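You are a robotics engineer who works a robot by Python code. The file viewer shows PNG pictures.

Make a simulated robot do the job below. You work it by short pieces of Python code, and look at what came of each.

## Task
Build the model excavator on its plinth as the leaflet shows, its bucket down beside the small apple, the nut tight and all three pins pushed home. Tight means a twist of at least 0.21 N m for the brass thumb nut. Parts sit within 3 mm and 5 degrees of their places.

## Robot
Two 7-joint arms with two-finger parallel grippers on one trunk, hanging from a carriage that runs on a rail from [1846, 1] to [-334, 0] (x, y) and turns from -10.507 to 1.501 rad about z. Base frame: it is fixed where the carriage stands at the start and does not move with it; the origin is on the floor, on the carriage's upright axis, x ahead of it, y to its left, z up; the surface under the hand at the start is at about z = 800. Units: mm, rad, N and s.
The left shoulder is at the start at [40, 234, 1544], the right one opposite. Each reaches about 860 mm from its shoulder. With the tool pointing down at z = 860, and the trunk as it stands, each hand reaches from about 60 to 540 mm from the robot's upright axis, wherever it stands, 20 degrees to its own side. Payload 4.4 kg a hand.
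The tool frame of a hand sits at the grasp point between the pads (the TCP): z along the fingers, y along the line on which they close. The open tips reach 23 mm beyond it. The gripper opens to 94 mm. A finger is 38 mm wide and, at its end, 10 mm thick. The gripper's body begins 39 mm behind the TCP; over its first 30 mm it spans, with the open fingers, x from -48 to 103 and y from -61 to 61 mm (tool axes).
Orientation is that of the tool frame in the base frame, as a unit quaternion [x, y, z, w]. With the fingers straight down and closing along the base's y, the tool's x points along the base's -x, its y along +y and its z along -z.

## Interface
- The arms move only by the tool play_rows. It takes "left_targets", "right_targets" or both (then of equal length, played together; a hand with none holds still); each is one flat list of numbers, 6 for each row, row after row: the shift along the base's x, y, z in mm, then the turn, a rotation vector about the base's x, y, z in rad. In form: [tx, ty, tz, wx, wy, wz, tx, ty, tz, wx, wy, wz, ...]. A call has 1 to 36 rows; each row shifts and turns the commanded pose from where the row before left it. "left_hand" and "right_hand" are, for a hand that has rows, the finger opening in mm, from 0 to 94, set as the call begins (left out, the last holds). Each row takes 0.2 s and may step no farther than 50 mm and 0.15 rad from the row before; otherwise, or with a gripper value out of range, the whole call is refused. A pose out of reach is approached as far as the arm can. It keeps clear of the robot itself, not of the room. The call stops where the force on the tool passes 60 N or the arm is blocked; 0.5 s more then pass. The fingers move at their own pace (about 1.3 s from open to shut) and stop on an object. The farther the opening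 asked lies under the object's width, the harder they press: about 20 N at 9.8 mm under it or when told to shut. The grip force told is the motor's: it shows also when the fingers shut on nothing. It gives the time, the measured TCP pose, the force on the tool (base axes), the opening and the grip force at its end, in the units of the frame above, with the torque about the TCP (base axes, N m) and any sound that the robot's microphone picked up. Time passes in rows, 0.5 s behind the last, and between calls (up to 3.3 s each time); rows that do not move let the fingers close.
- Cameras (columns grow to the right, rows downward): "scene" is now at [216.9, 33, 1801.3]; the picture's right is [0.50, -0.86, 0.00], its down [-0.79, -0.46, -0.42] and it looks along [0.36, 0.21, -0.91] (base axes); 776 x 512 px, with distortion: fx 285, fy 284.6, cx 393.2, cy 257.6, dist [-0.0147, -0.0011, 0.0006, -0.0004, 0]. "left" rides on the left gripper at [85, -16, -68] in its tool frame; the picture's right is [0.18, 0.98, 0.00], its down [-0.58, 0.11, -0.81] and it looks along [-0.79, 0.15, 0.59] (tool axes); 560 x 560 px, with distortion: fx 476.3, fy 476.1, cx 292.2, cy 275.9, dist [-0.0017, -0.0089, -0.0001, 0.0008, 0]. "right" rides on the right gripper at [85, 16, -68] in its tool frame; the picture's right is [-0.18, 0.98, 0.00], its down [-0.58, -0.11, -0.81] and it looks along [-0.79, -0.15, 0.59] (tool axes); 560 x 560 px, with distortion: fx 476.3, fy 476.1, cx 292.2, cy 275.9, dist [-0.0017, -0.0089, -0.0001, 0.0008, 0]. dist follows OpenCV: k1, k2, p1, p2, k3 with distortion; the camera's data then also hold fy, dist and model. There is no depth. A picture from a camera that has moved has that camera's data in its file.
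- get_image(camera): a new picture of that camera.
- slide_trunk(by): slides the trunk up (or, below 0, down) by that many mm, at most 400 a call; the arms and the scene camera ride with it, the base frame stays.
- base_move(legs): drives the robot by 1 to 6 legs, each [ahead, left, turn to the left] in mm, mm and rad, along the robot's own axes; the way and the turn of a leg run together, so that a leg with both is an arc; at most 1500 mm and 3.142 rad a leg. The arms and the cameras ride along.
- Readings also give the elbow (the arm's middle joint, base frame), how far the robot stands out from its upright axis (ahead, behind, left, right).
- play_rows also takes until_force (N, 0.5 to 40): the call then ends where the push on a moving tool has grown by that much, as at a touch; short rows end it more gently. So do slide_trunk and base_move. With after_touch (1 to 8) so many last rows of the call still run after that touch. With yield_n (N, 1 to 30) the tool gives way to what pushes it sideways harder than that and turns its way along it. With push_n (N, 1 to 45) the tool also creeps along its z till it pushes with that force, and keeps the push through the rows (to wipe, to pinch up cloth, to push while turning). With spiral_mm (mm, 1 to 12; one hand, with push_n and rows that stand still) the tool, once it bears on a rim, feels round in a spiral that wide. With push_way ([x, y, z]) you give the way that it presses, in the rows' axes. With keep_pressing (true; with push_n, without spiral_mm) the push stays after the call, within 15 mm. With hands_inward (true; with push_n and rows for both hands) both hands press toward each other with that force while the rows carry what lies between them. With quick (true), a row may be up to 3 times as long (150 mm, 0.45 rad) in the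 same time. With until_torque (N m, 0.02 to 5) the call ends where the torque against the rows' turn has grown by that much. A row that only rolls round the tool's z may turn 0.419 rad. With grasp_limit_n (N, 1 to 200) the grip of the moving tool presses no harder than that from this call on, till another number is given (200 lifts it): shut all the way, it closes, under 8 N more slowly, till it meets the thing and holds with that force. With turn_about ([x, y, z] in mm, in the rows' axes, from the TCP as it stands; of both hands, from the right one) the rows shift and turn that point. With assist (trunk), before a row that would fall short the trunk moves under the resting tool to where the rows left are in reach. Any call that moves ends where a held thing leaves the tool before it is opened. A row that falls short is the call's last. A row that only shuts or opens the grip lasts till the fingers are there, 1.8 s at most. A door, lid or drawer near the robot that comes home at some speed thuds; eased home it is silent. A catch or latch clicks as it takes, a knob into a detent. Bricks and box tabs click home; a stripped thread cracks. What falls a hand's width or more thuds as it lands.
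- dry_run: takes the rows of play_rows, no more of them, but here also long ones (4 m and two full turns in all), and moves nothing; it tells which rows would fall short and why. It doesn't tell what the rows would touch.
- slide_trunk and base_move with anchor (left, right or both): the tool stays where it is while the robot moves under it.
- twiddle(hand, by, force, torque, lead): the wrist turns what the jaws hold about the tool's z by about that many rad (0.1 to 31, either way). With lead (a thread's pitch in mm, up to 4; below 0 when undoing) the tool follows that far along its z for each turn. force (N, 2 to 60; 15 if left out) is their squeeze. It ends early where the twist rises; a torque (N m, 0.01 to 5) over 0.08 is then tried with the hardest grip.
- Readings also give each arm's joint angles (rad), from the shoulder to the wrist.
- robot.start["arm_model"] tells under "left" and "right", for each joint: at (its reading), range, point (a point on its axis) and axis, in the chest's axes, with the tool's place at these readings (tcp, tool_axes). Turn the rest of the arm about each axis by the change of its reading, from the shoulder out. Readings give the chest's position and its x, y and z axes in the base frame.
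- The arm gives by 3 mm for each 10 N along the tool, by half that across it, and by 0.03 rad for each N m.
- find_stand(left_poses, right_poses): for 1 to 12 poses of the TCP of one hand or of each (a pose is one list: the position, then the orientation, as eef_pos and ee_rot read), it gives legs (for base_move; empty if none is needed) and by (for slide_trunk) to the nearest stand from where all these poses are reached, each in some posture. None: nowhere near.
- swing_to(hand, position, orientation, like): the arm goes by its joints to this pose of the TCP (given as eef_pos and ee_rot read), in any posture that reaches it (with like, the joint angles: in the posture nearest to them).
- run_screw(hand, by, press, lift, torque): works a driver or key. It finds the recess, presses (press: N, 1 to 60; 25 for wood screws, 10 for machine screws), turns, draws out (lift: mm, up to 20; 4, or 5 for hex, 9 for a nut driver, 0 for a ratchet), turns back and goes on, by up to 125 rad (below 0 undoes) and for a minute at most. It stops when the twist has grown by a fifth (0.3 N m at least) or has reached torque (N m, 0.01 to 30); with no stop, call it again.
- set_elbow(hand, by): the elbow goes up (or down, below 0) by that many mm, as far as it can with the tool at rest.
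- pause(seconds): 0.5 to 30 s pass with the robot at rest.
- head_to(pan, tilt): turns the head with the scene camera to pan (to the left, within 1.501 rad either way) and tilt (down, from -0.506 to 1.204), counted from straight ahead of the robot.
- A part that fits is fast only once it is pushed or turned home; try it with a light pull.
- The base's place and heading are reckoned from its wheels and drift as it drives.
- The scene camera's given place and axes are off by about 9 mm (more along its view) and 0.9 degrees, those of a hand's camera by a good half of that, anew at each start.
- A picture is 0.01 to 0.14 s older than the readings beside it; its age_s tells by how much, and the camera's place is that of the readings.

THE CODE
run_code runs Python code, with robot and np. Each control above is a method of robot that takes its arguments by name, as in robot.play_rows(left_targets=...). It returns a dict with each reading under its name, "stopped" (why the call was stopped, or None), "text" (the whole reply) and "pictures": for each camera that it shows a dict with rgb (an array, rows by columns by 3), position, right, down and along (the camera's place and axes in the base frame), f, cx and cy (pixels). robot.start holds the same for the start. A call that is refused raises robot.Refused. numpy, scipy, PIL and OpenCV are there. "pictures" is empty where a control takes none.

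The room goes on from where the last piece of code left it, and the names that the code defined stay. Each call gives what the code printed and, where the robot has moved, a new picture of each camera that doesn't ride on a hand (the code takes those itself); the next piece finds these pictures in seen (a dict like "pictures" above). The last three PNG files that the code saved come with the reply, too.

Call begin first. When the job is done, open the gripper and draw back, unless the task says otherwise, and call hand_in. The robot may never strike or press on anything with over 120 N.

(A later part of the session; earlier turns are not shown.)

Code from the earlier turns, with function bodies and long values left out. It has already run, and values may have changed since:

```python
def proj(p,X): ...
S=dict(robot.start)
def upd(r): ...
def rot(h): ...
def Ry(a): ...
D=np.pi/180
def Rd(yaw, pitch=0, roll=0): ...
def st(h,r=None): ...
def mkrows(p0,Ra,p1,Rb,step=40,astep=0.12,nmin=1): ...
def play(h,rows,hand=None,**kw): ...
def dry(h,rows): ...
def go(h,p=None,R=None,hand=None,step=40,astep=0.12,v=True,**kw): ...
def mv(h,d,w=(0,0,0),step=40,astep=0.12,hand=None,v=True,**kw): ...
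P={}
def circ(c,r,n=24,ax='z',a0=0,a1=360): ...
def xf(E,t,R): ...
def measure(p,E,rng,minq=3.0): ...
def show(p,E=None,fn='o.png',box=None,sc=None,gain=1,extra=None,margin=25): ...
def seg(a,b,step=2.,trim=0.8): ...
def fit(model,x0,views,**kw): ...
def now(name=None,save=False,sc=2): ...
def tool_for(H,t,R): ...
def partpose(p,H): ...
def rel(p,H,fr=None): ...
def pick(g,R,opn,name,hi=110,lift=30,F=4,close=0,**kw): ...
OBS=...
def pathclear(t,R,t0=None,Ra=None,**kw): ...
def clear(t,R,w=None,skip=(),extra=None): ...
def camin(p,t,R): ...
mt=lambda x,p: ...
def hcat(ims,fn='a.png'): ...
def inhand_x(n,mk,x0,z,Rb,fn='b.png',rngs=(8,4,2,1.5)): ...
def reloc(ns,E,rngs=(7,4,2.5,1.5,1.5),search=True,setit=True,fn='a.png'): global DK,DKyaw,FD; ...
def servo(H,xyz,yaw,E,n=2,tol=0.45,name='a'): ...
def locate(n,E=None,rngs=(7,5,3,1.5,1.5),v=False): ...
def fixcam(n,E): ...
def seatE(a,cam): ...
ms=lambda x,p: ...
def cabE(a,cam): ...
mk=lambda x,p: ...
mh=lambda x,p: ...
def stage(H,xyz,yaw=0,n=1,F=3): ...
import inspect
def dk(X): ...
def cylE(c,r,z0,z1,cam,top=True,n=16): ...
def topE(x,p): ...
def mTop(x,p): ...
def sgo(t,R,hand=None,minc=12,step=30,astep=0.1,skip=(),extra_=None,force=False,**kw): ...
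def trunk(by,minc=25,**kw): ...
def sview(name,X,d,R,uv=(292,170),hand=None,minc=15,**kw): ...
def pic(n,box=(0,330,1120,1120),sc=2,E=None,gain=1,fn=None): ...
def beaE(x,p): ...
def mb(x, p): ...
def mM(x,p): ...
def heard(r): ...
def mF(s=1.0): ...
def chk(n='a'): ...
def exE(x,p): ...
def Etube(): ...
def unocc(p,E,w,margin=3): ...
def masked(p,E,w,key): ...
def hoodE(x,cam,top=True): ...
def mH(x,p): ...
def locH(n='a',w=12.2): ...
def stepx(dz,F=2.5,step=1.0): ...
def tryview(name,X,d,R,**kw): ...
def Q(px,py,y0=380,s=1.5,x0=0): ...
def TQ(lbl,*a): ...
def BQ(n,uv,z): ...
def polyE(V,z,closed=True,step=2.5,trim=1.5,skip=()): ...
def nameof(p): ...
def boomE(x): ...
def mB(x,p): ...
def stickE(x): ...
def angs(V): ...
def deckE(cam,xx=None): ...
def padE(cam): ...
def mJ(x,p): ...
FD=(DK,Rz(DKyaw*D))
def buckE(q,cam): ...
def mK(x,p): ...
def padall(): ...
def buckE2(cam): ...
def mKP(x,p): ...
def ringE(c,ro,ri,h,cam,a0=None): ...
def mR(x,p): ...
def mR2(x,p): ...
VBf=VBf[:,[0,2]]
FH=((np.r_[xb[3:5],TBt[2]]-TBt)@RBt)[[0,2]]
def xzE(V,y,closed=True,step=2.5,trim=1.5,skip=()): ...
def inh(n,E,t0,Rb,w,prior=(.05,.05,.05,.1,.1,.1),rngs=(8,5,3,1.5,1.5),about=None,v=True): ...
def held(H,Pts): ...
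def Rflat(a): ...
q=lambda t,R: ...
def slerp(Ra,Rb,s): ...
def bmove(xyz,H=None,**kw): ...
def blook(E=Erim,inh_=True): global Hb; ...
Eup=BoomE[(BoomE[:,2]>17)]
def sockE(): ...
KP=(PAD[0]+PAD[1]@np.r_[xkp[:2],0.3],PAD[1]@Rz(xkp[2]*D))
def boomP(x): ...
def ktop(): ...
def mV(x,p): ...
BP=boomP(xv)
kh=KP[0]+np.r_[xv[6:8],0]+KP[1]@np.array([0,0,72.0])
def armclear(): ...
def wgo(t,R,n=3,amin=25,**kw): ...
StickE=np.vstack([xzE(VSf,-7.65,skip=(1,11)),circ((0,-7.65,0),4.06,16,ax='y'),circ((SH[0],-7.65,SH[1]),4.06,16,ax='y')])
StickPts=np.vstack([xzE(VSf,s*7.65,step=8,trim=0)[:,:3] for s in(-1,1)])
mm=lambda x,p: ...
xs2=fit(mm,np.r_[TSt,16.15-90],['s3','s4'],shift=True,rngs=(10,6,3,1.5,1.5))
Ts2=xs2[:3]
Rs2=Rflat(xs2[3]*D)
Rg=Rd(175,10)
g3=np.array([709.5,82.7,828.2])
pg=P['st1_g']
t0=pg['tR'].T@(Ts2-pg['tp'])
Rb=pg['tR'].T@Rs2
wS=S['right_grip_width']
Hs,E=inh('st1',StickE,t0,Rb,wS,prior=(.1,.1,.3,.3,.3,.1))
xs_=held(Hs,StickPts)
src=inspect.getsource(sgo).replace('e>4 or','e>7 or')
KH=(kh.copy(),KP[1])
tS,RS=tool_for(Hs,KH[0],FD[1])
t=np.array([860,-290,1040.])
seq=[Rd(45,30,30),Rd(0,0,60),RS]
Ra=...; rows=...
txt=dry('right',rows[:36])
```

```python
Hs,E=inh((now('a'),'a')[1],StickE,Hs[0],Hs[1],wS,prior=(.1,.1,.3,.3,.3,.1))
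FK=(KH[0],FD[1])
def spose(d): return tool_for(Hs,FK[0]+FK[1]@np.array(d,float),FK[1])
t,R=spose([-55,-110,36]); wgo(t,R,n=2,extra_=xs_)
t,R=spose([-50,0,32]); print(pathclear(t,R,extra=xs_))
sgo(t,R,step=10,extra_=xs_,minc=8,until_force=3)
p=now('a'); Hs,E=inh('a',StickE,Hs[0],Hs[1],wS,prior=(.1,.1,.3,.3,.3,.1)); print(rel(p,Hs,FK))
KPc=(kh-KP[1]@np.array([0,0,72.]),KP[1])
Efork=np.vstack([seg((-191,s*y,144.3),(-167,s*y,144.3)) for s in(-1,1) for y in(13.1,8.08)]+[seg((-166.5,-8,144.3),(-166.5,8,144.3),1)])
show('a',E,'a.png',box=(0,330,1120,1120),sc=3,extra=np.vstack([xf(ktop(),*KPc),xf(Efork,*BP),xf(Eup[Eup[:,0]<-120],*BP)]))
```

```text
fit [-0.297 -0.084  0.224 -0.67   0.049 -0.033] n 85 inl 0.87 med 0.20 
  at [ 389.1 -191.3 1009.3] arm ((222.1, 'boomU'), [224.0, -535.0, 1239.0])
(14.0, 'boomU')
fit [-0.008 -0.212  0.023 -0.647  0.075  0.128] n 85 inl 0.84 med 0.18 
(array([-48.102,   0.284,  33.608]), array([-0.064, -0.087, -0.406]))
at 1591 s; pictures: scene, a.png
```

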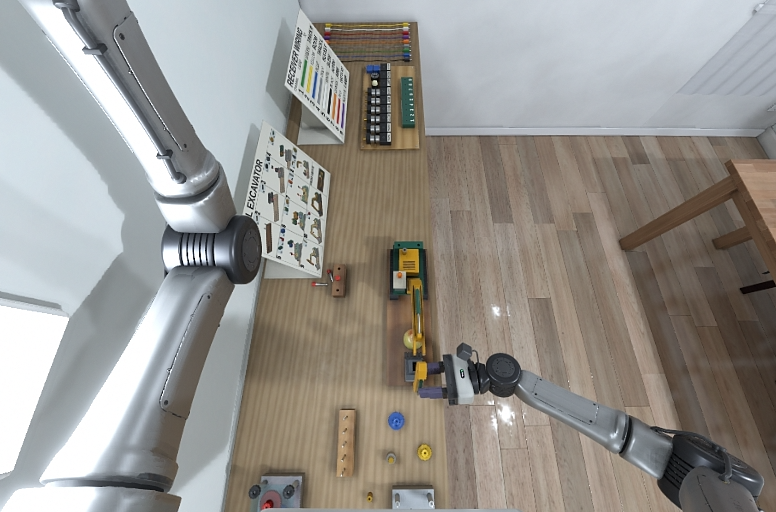

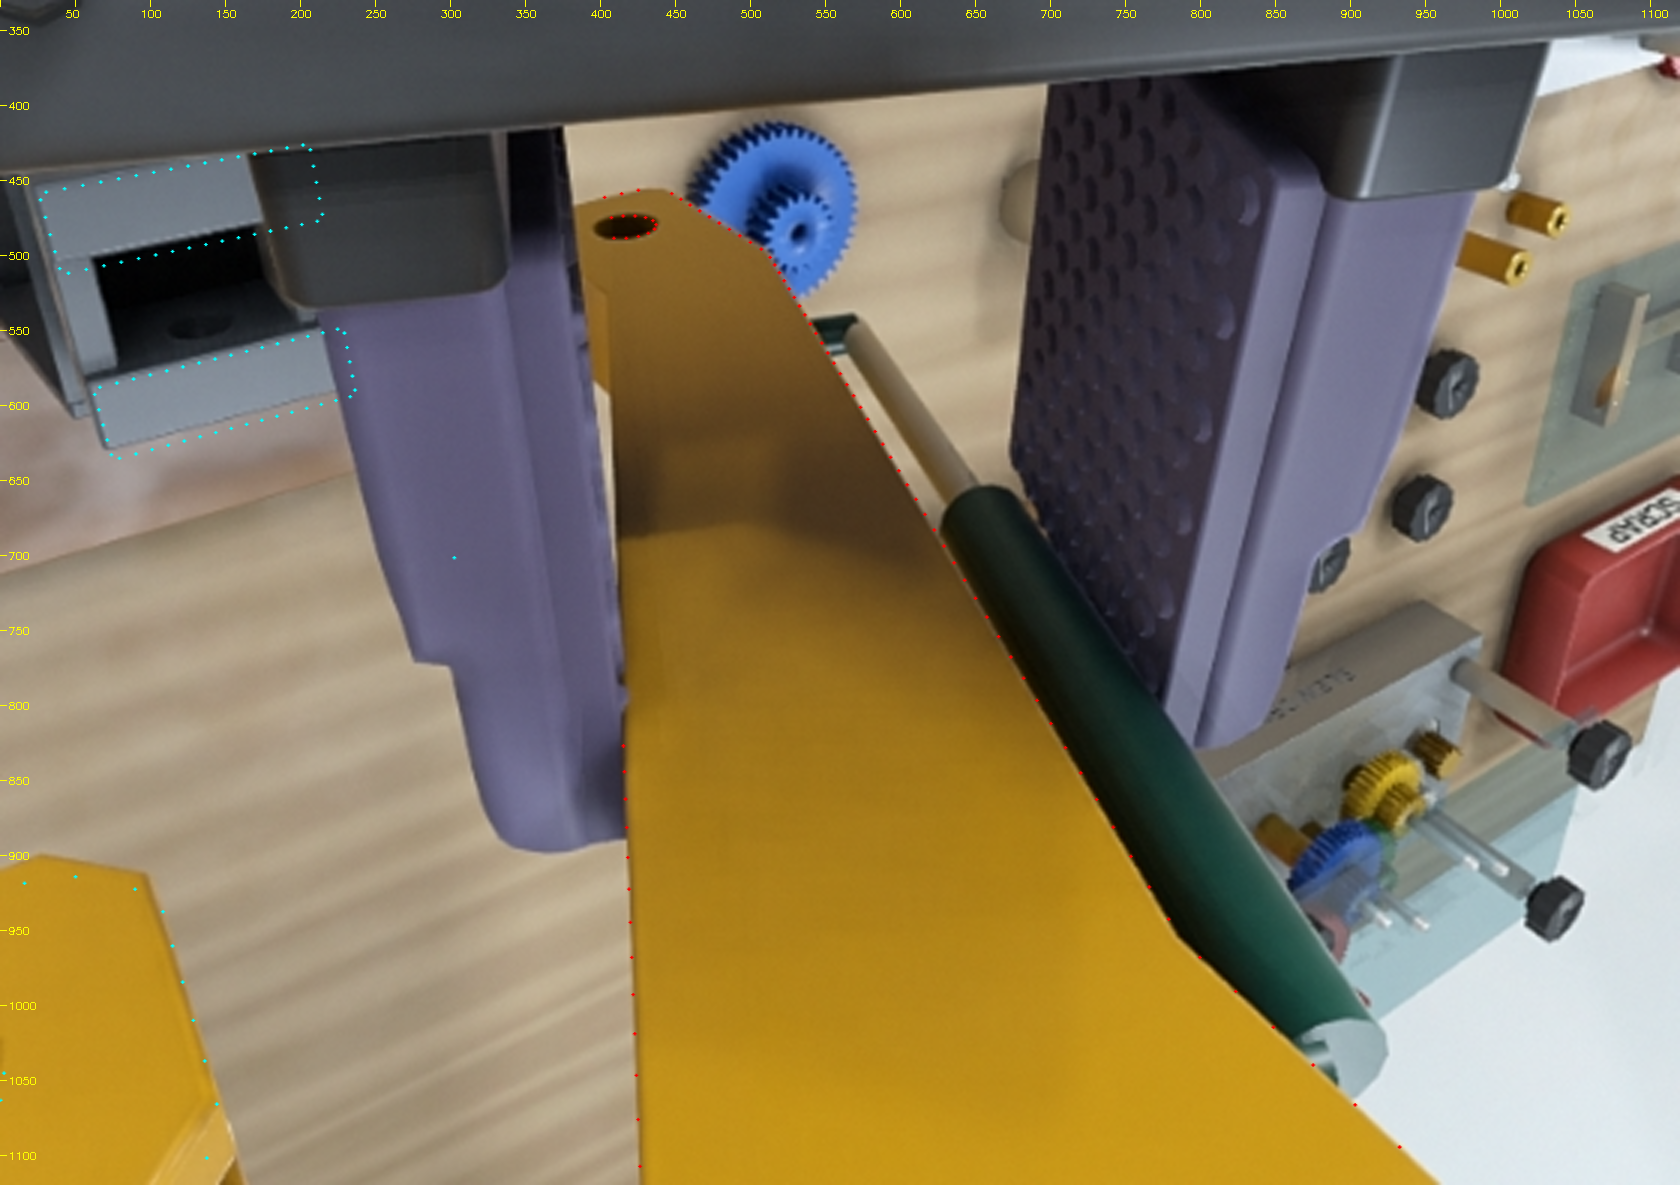

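```python
Hs0=(t0s,Rbs)=(P['st1_g']['tR'].T@(Ts2-P['st1_g']['tp']),P['st1_g']['tR'].T@Rs2)
Hs,E=inh('a',StickE,Hs0[0],Hs0[1],wS,prior=(.2,.2,.5,5,.5,.2))
def shiftfit(Ew,n='a',w=None,prior=(.05,.05,1.5),rngs=(8,5,3,1.5,1.5),x0=(0,0,0),v=True,box=None):
    p=P[n]; keep=unocc(p,Ew+np.r_[x0,0,0,0],S['right_grip_width'] if w is None else w)
    if box is not None:
        uv=1119-2*proj(p,Ew[:,:3]+x0); keep&=box(uv[:,0],uv[:,1])
    Ew=Ew[keep]
    d=fit(lambda x,p: Ew+np.r_[x,0,0,0],x0,[n],rngs=rngs,prior=list(prior),v=v); return d,Ew+np.r_[d,0,0,0]
dK,EK=shiftfit(xf(ktop(),*KPc),box=lambda u,v:(u<160)|((u<205)&(v>545)))
Ef2=np.vstack([xzE(VBf[[4,5,6,7,8,9]],-13.1,closed=False,step=1.5,trim=1)])
dF,EF=shiftfit(xf(Ef2,*BP),x0=dK,prior=(.05,.05,3),rngs=(10,6,3,1.5))
print('stick vs bucket',rel(P['a'],Hs,(FK[0]+dK,FK[1])))
tp_,Rp_=partpose(P['a'],Hs); top=tp_+Rp_@np.array([50,0,100]); print('stick at fork level, y off the fork',(BP[1].T@(top-BP[0]-dF)))
show('a',E,'a.png',box=(0,330,1120,1120),sc=3,extra=np.vstack([EK,EF]))
```

```text
fit [-0.427  0.537  0.501 -0.021 -0.23  -0.044] n 88 inl 0.80 med 0.28 
fit [ 1.392 -1.078 -0.073] n 49 inl 0.78 med 0.30 
fit [-0.053 -1.287 -0.087] n 15 inl 0.73 med 0.32 
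stick vs bucket (array([-49.529,   1.382,  33.734]), array([ 0.281, -0.154,  1.236]))
stick at fork level, y off the fork [-218.314    1.561  131.969]
at 1591 s; pictures: a.png
```

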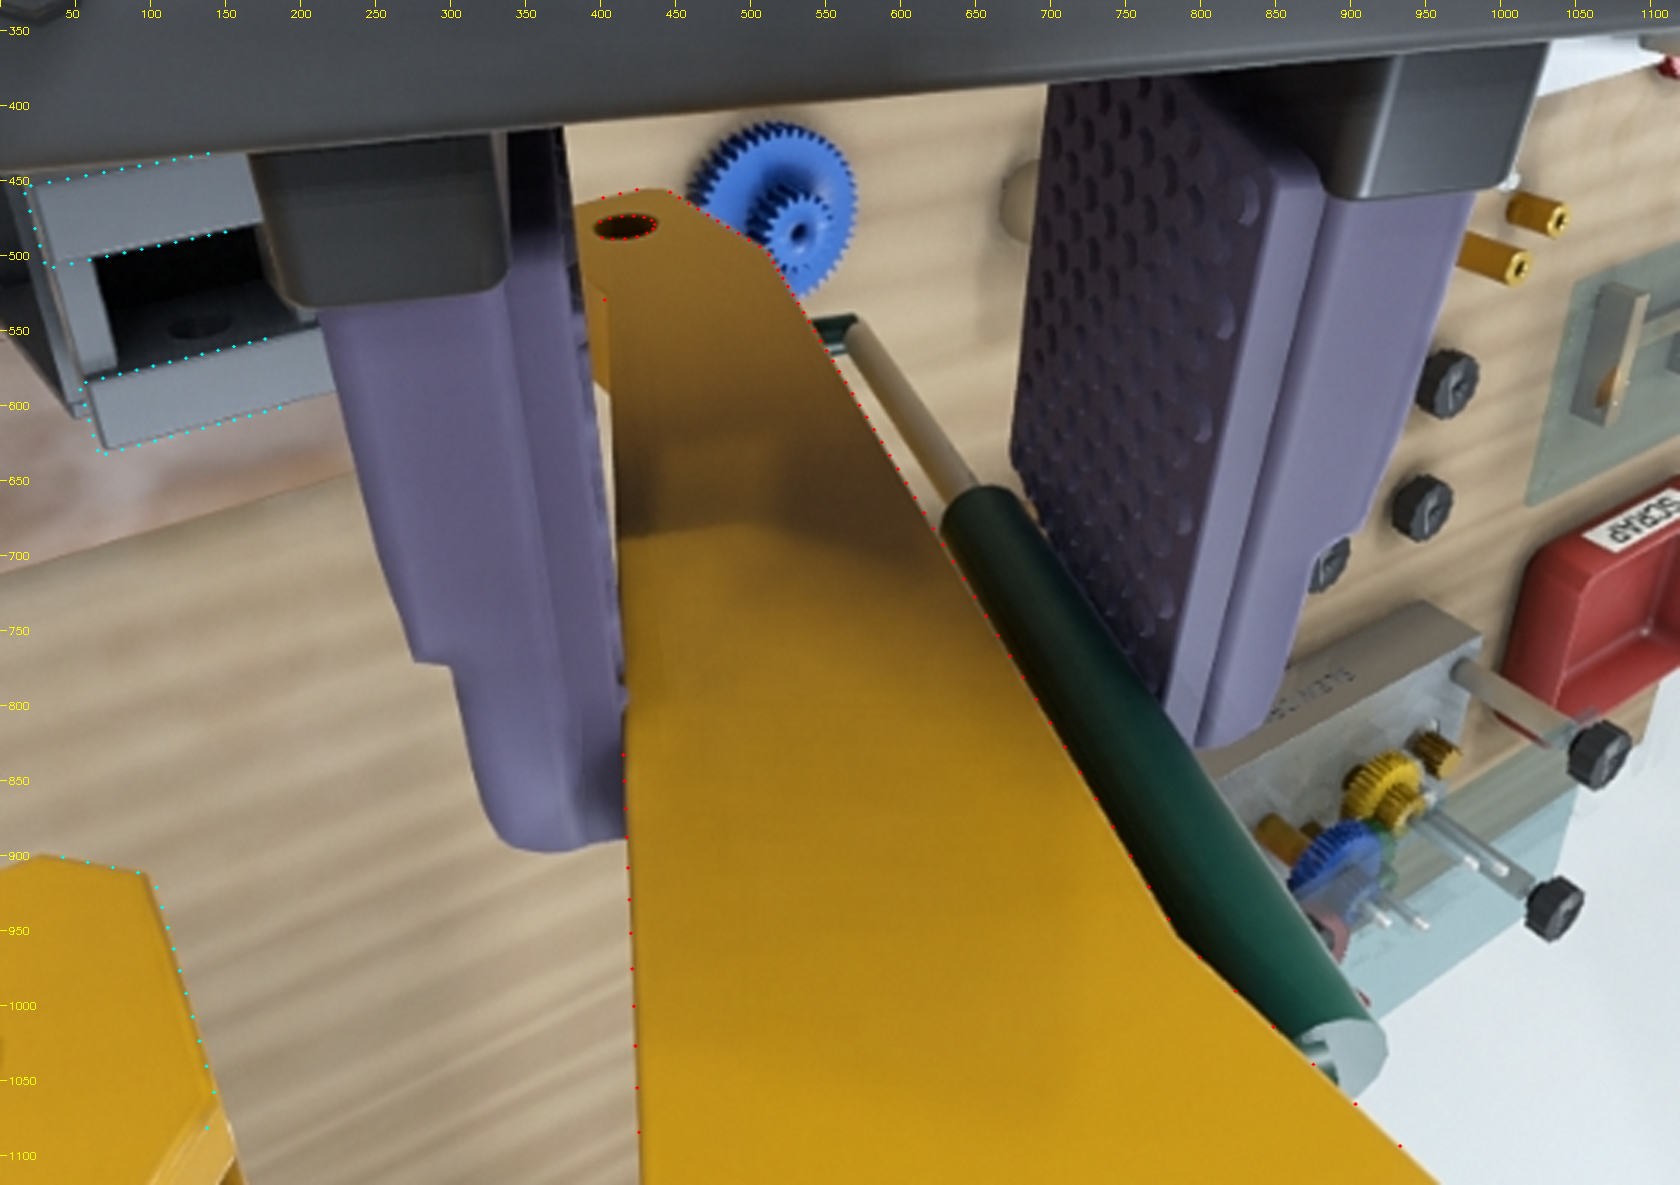

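```python
Hs,E=inh('a',StickE,Hs[0],Hs[1],wS,prior=(.2,.2,.5,.8,.5,.2))
FK=(FK[0]+[0.9,-1.15,0],FK[1]); KPc=(KPc[0]+[0.9,-1.15,0],KPc[1]); BPc=(BP[0]+[0.3,-1.25,0],BP[1])
Rlean=Ry(-1.3*D)
def spose(d): return tool_for(Hs,FK[0]+FK[1]@np.array(d,float),FK[1]@Rlean)
def slook(box=None,fork=True,pic_=False):
    p=now('a'); out=''
    dK,EK=shiftfit(xf(ktop(),*KPc),box=box,v=False,rngs=(5,3,1.5,1.5))
    a,b=rel(p,Hs,(FK[0]+dK,FK[1])); out+='tenon %s rot %s dK %s n%d'%(a.round(2),b.round(2),dK.round(2),len(EK)); EE=[EK]
    if fork:
        dF,EF=shiftfit(xf(Ef2,*BPc),x0=dK*[1,1,0],prior=(.05,.05,3),rngs=(10,6,3,1.5),v=False); EE.append(EF)
        tp_,Rp_=partpose(p,Hs); top=tp_+Rp_@np.array([48,0,130-a[2]]); out+=' | at fork %s dF %s'%((BP[1].T@(top-BPc[0]-dF)).round(2),dF.round(2))
    print(out)
    if pic_: show('a',xf(StickE,*partpose(p,Hs)),'a.png',box=(0,380,900,1120),sc=3,extra=np.vstack(EE))
    return a,b
t,R=spose([-38,0.2,28]); go('right',t,R,step=3,until_force=2.5,v=False)
a,b=slook(box=lambda u,v:(u<160)|((u<205)&(v>545)),pic_=True)
```

```text
fit [-0.036 -0.145 -0.003 -0.534  0.101  0.102] n 84 inl 0.83 med 0.20 
tenon [-38.58  -0.84  28.09] rot [ 0.08 -1.26 -0.23] dK [ 0.68 -0.16 -0.1 ] n33 | at fork [-210.8    -1.5   128.92] dF [-0.75 -0.34 -0.  ]
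at 1593 s; pictures: scene, a.png
```

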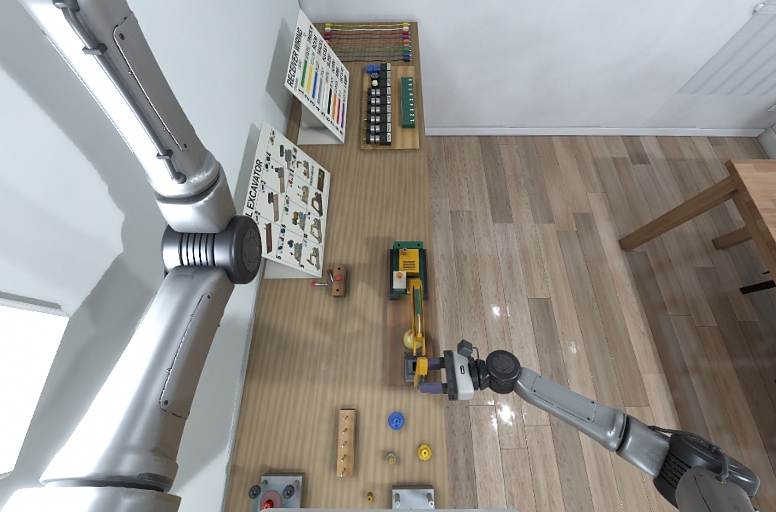

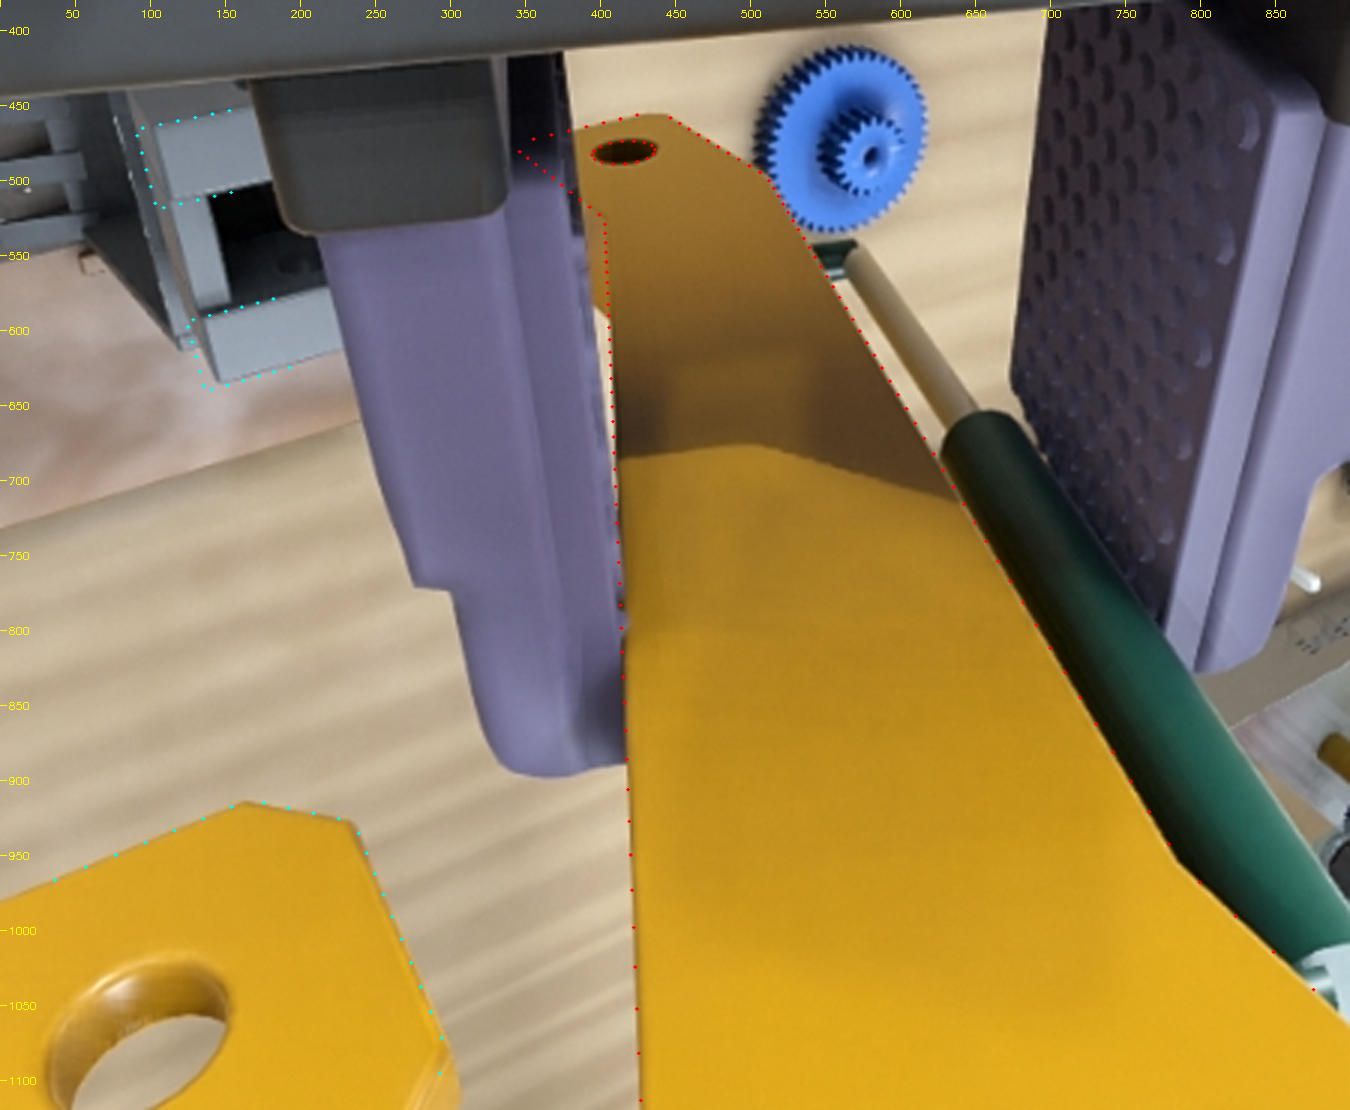

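```python
r=play('right',[[0,1.1,0,0,0,0]]+[[1.5,0,0,0,0,0]]*5); heard(r)
a,b=slook(box=lambda u,v:(u<160)|((u<205)&(v>545)))
r=play('right',[[1.0,0,0,0,0,0]]*14,until_force=2); heard(r)
p=now('a'); print(rel(p,Hs,FK)); pic('a',box=(0,380,900,1120),sc=3,E=np.vstack([xf(ktop(),*KPc),xf(Ef2,*BPc)]))
```

```text
ran [] F [-0.3, -0.4, -0.2] T [-0.02, -0.04, -0.01] pos [ 415.8  -83.3 1000.7] w 38.7
tenon [-32.58   0.06  27.57] rot [ 0.2  -1.26 -0.13] dK [ 0.89 -0.07 -0.04] n20 | at fork [-204.02   -0.5   128.84] dF [-1.34 -0.45  0.03]
   stop [] F [-1.0, -0.1, 0.0] T [0.01, -0.07, 0.02] pos [ 416.1  -82.8 1000.8] w 38.7
(array([-31.118,   0.312,  27.544]), array([ 0.205, -1.327, -0.117]))
at 1596 s; pictures: scene, a.png
```

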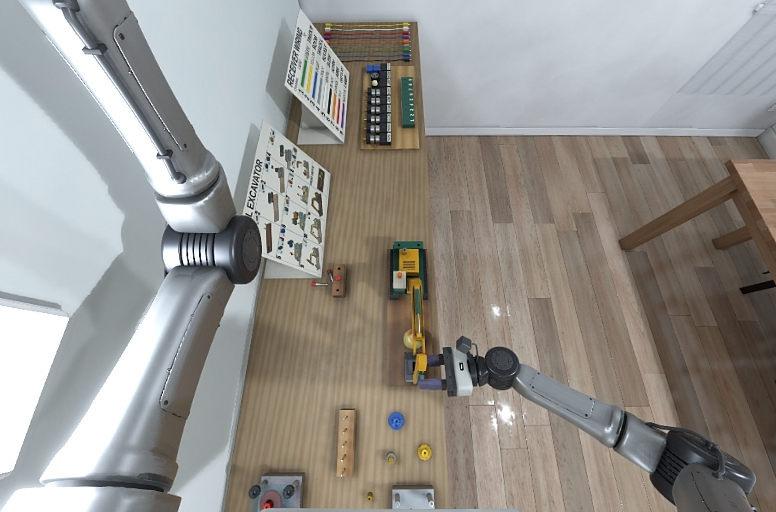

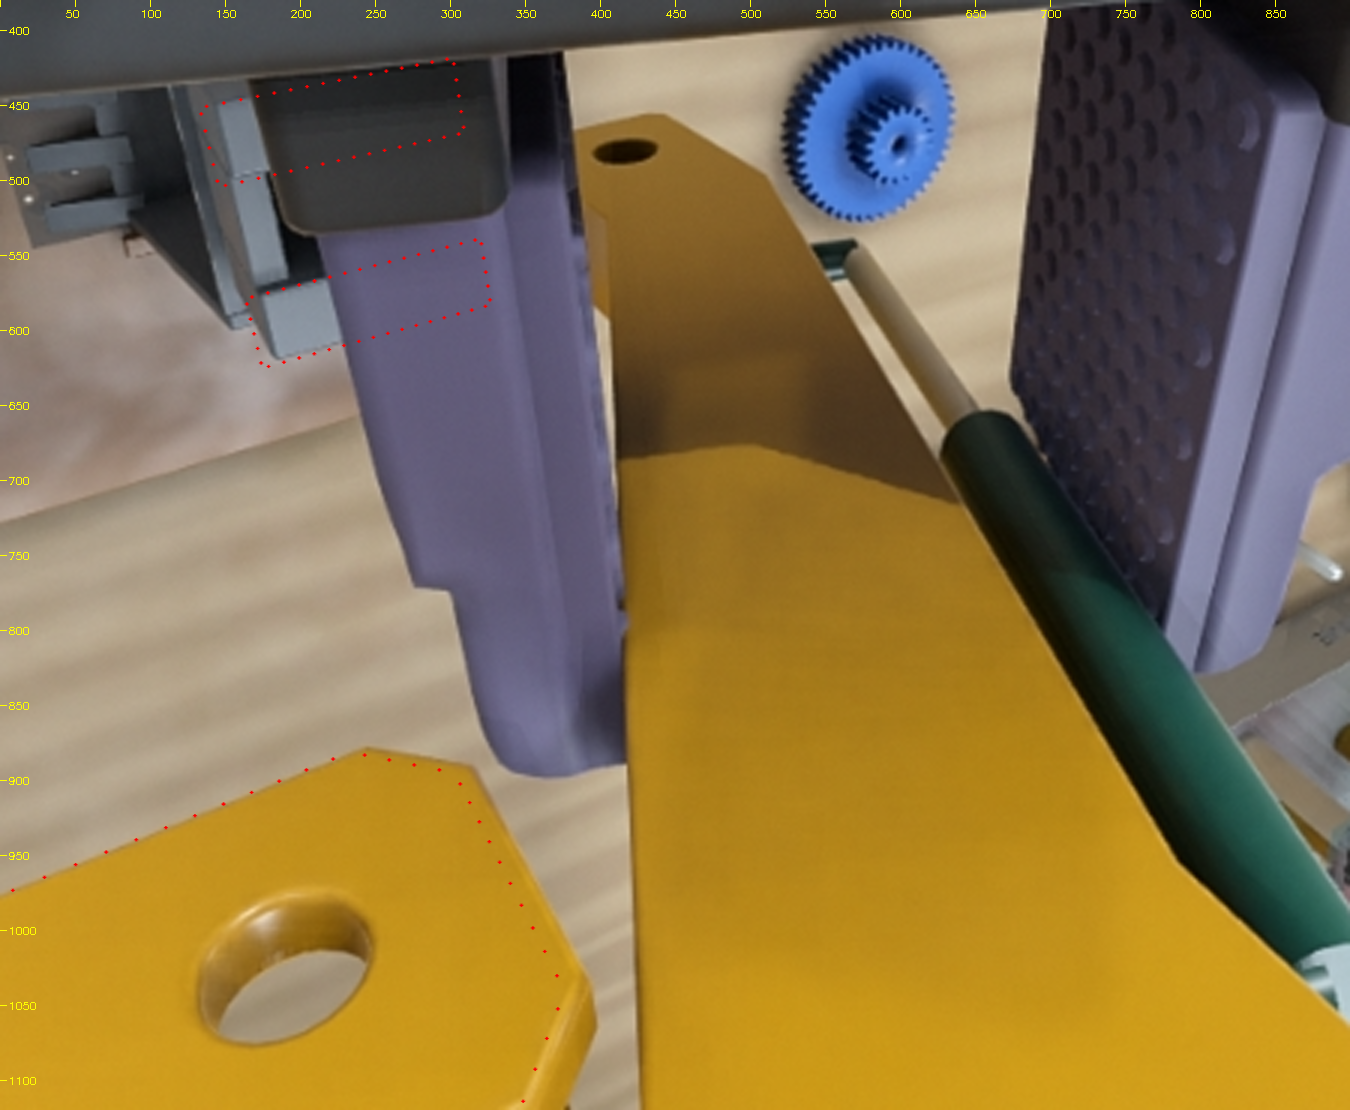

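```python
f=mF(1.5)
if np.hypot(f[0],f[1])<0.6:
    r=play('right',[[1.0,0,0,0,0,0]]*12,until_force=2.8); heard(r); mF()
p=now('a'); print(rel(p,Hs,FK)); pic('a',box=(0,380,900,1120),sc=3,E=np.vstack([xf(ktop(),*KPc),xf(Ef2,*BPc)]))
```

```text
mean F [-0.9, -0.2, -0.3] [-0.03, -0.06, 0.03]
(array([-31.091,   0.367,  27.602]), array([ 0.206, -1.316, -0.119]))
at 1598 s; pictures: scene, a.png
```

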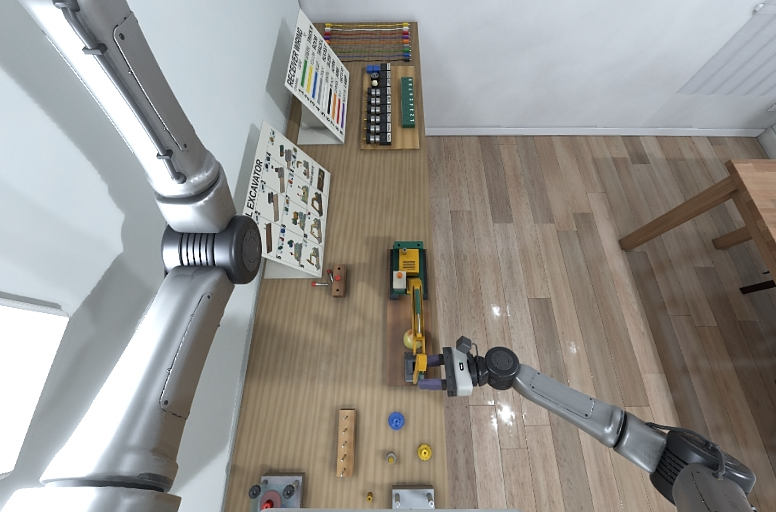

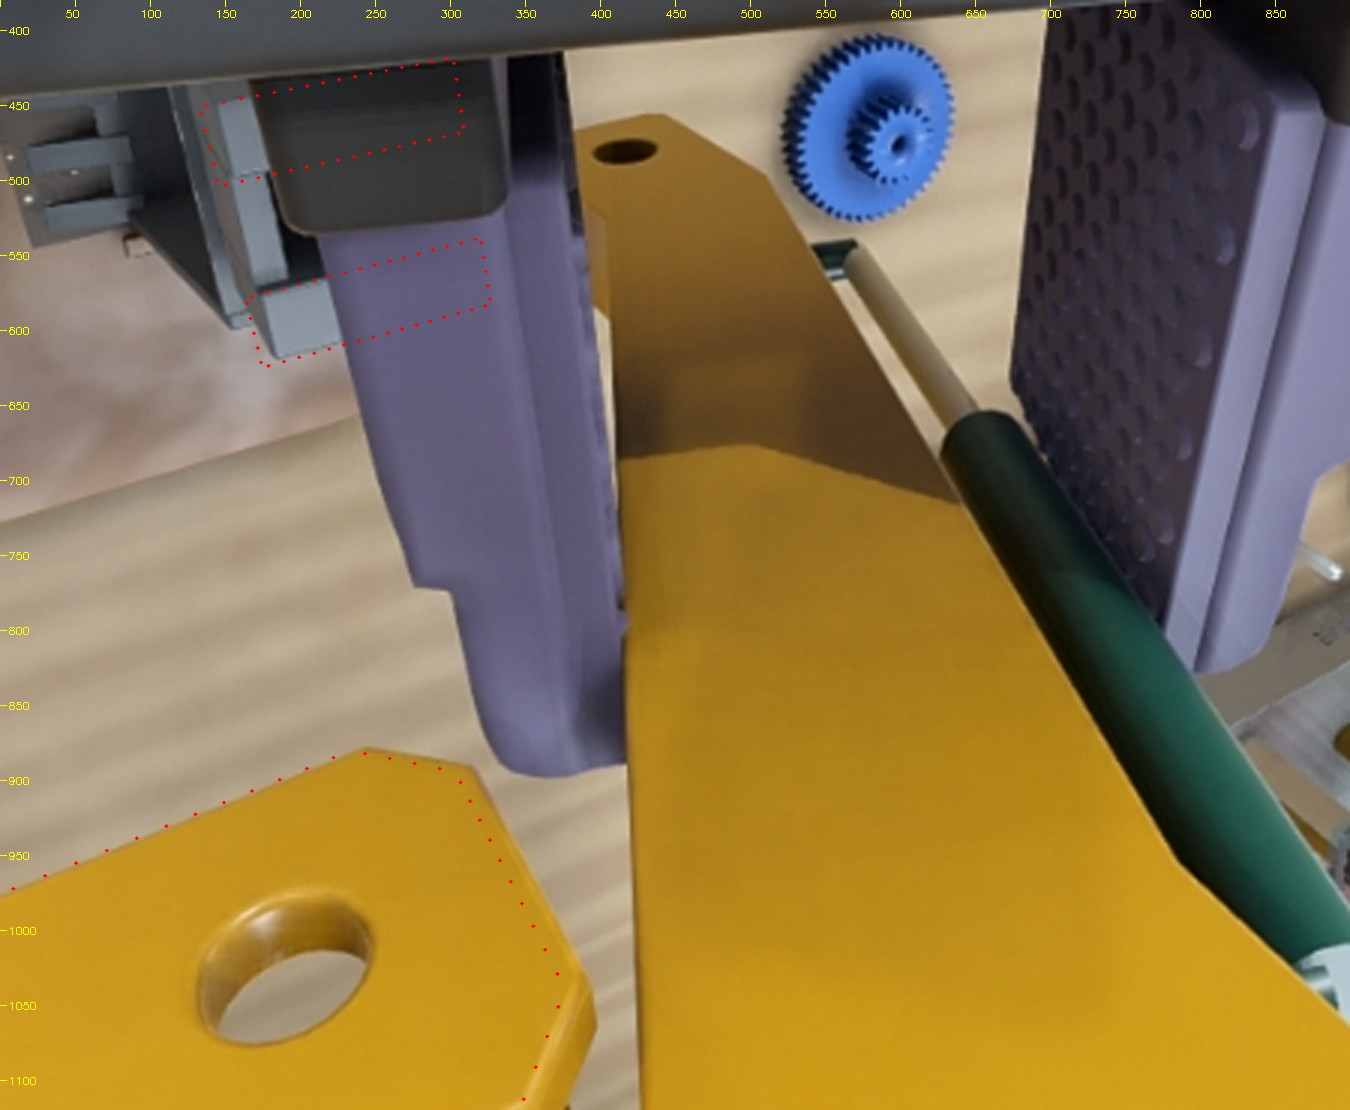

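```python
r=play('right',[[-2,0,0,0,0,0],[0,0,-2.3,0,0,0],[0,0,-2.3,0,0,0]],until_force=2.8); heard(r); mF()
p=now('a'); print(rel(p,Hs,FK))
r=play('right',[[1.0,0,0,0,0,0]]*14,until_force=2.5); heard(r); mF()
p=now('a'); print(rel(p,Hs,FK)); pic('a',box=(0,380,900,1120),sc=3,E=np.vstack([xf(ktop(),*KPc),xf(Ef2,*BPc)]))
```

```text
ran [] F [0.3, -0.1, -0.8] T [0.01, 0.01, -0.01] pos [415.2 -83.9 994.8] w 38.7
mean F [0.6, -0.1, -0.8] [-0.03, 0.01, 0.0]
(array([-32.608,   0.8  ,  22.994]), array([ 0.178, -1.295, -0.275]))
   stop [] F [-0.8, 0.0, -1.6] T [-0.02, -0.05, 0.03] pos [418.4 -82.7 994.7] w 38.7
mean F [-1.4, -0.7, -0.7] [0.01, -0.01, 0.03]
(array([-28.865,   0.296,  22.306]), array([ 0.096, -1.325, -0.248]))
at 1604 s; pictures: scene, a.png
```

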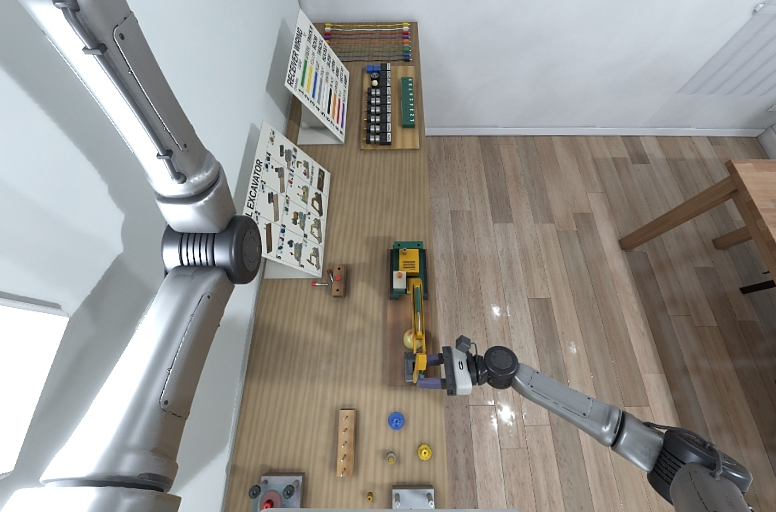

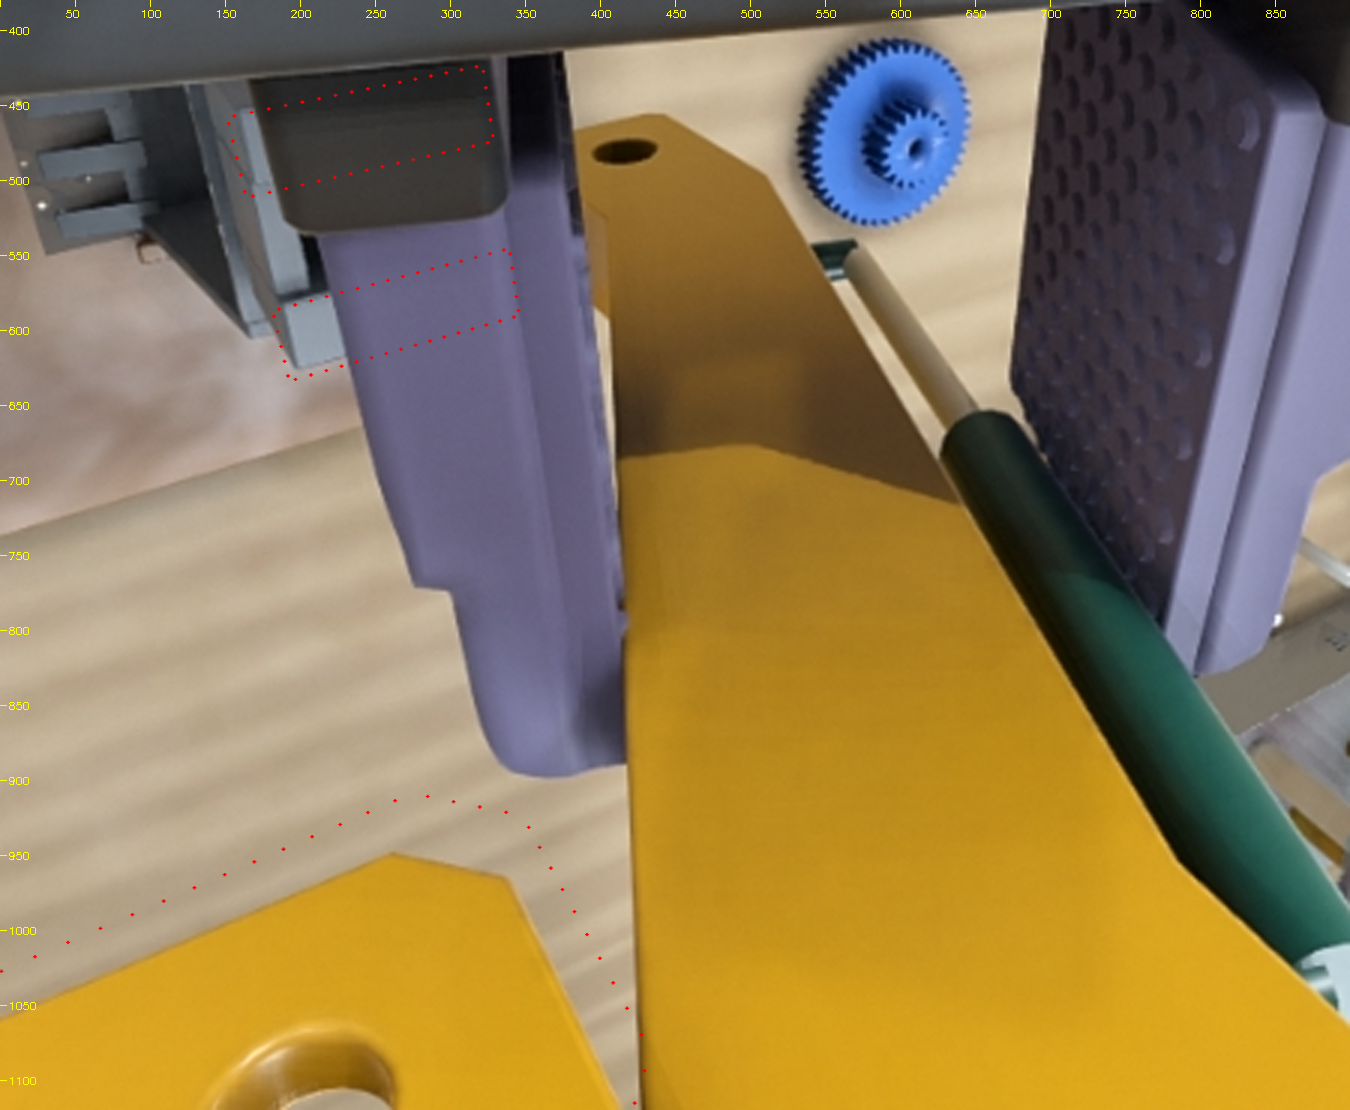

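```python
r=play('right',[[-1,0,0.3,0,0,0]]*5); heard(r); mF()
p=now('a')
Ef3=np.vstack([xzE(VBf[[5,6,7,8,9]],-13.1,closed=False,step=1.0,trim=0.8),circ((FH[0],-13.1,FH[1]),4.2,24,ax='y')])
for pr in (3,0.3,0.03):
    dF,EF=shiftfit(xf(Ef3,*BPc),x0=(-1,-0.4,0),prior=(.03,.03,pr),rngs=(14,8,4,2,1.5))
    tp_,Rp_=partpose(p,Hs); top=tp_+Rp_@np.array([55,0,118]); print(pr,dF,'stick corner in boom frame',(BP[1].T@(top-BPc[0]-dF)).round(2))
pic('a',box=(0,750,600,1120),sc=5,E=EF)
```

```text
ran [] F [-0.3, 0.1, 0.5] T [-0.01, 0.0, -0.01] pos [415.8 -82.4 996.5] w 38.7
mean F [-0.4, 0.6, -0.3] [0.0, -0.03, 0.02]
fit [ 0.099  0.587 -0.006] n 59 inl 0.83 med 0.20 
3 [ 0.099  0.587 -0.006] stick corner in boom frame [-199.76   -0.23  141.71]
fit [0.107 0.422 0.183] n 59 inl 0.78 med 0.21 
0.3 [0.107 0.422 0.183] stick corner in boom frame [-199.77   -0.07  141.52]
fit [0.109 0.404 0.198] n 59 inl 0.78 med 0.23 
0.03 [0.109 0.404 0.198] stick corner in boom frame [-199.78   -0.05  141.51]
at 1607 s; pictures: scene, a.png
```

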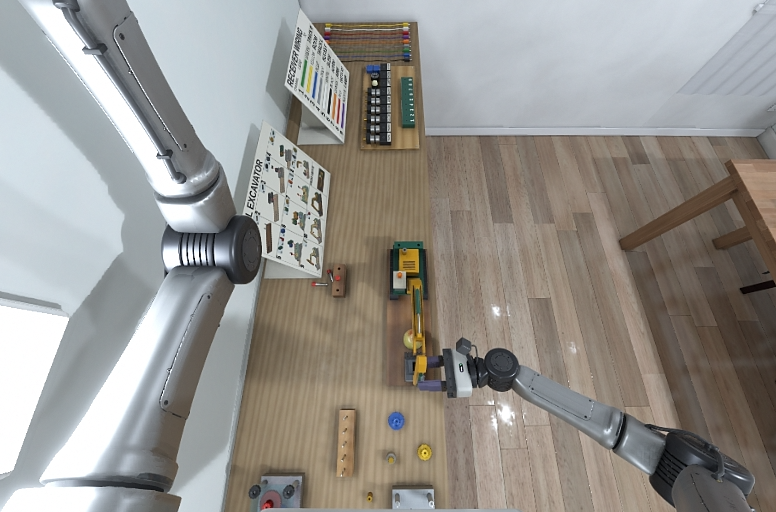

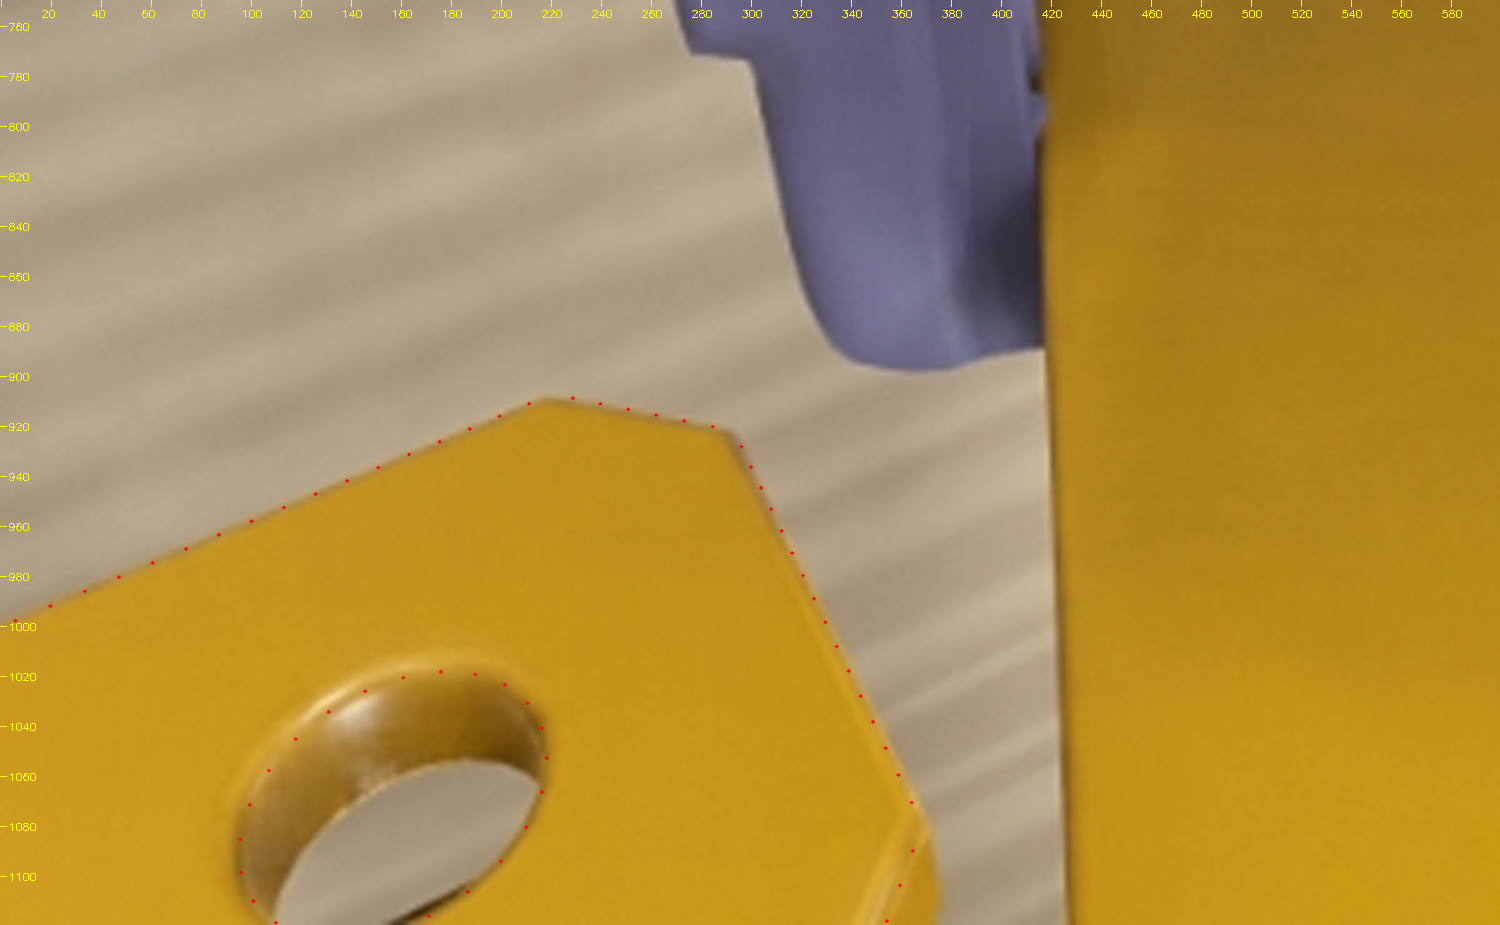

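```python
def flook():
    p=now('a'); best=None
    for x0 in((0,0,0),(2,0,2.8)):
        Ew=xf(Ef3,*BPc); keep=unocc(p,Ew+np.r_[x0,0,0,0],wS)
        dF,EF=shiftfit(Ew,x0=x0,prior=(.03,.03,.3),rngs=(14,8,4,2,1.5),v=False)
        M=measure(p,EF,1.5); sc=np.sum(M[2]*M[3])
        if best is None or sc>best[0]: best=(sc,dF,EF)
    _,dF,EF=best; tp_,Rp_=partpose(p,Hs); top=tp_+Rp_@np.array([55,0,118])
    print('  stick',rel(p,Hs,FK)[0].round(2),'fork shift',dF.round(2),'corner in boom frame',(BP[1].T@(top-BPc[0]-dF)).round(2)); return EF
r=play('right',[[0,-0.7,0,0,0,0],[1,0,0,0,0,0]]); flook()
for i in range(3):
    r=play('right',[[0.8,0,0,0,0,0]]*3,until_force=3); heard(r); f=mF(0.7); EF=flook()
    if r['stopped'] or f[0]<-2: break
pic('a',box=(0,750,600,1120),sc=5,E=EF)
```

```text
stick [-32.33   1.26  23.83] fork shift [-0.64  0.39 -0.73] corner in boom frame [-198.44    0.11  141.51]
   stop [] F [-1.3, -0.1, 0.1] T [0.01, -0.04, -0.01] pos [416.3 -83.5 997.7] w 38.7
mean F [-1.3, -0.5, 0.8] [-0.05, -0.07, 0.0]
  stick [-30.48  -0.25  25.23] fork shift [ 0.41 -1.01  0.82] corner in boom frame [-198.03   -0.16  141.51]
at 1610 s; pictures: scene, a.png
```

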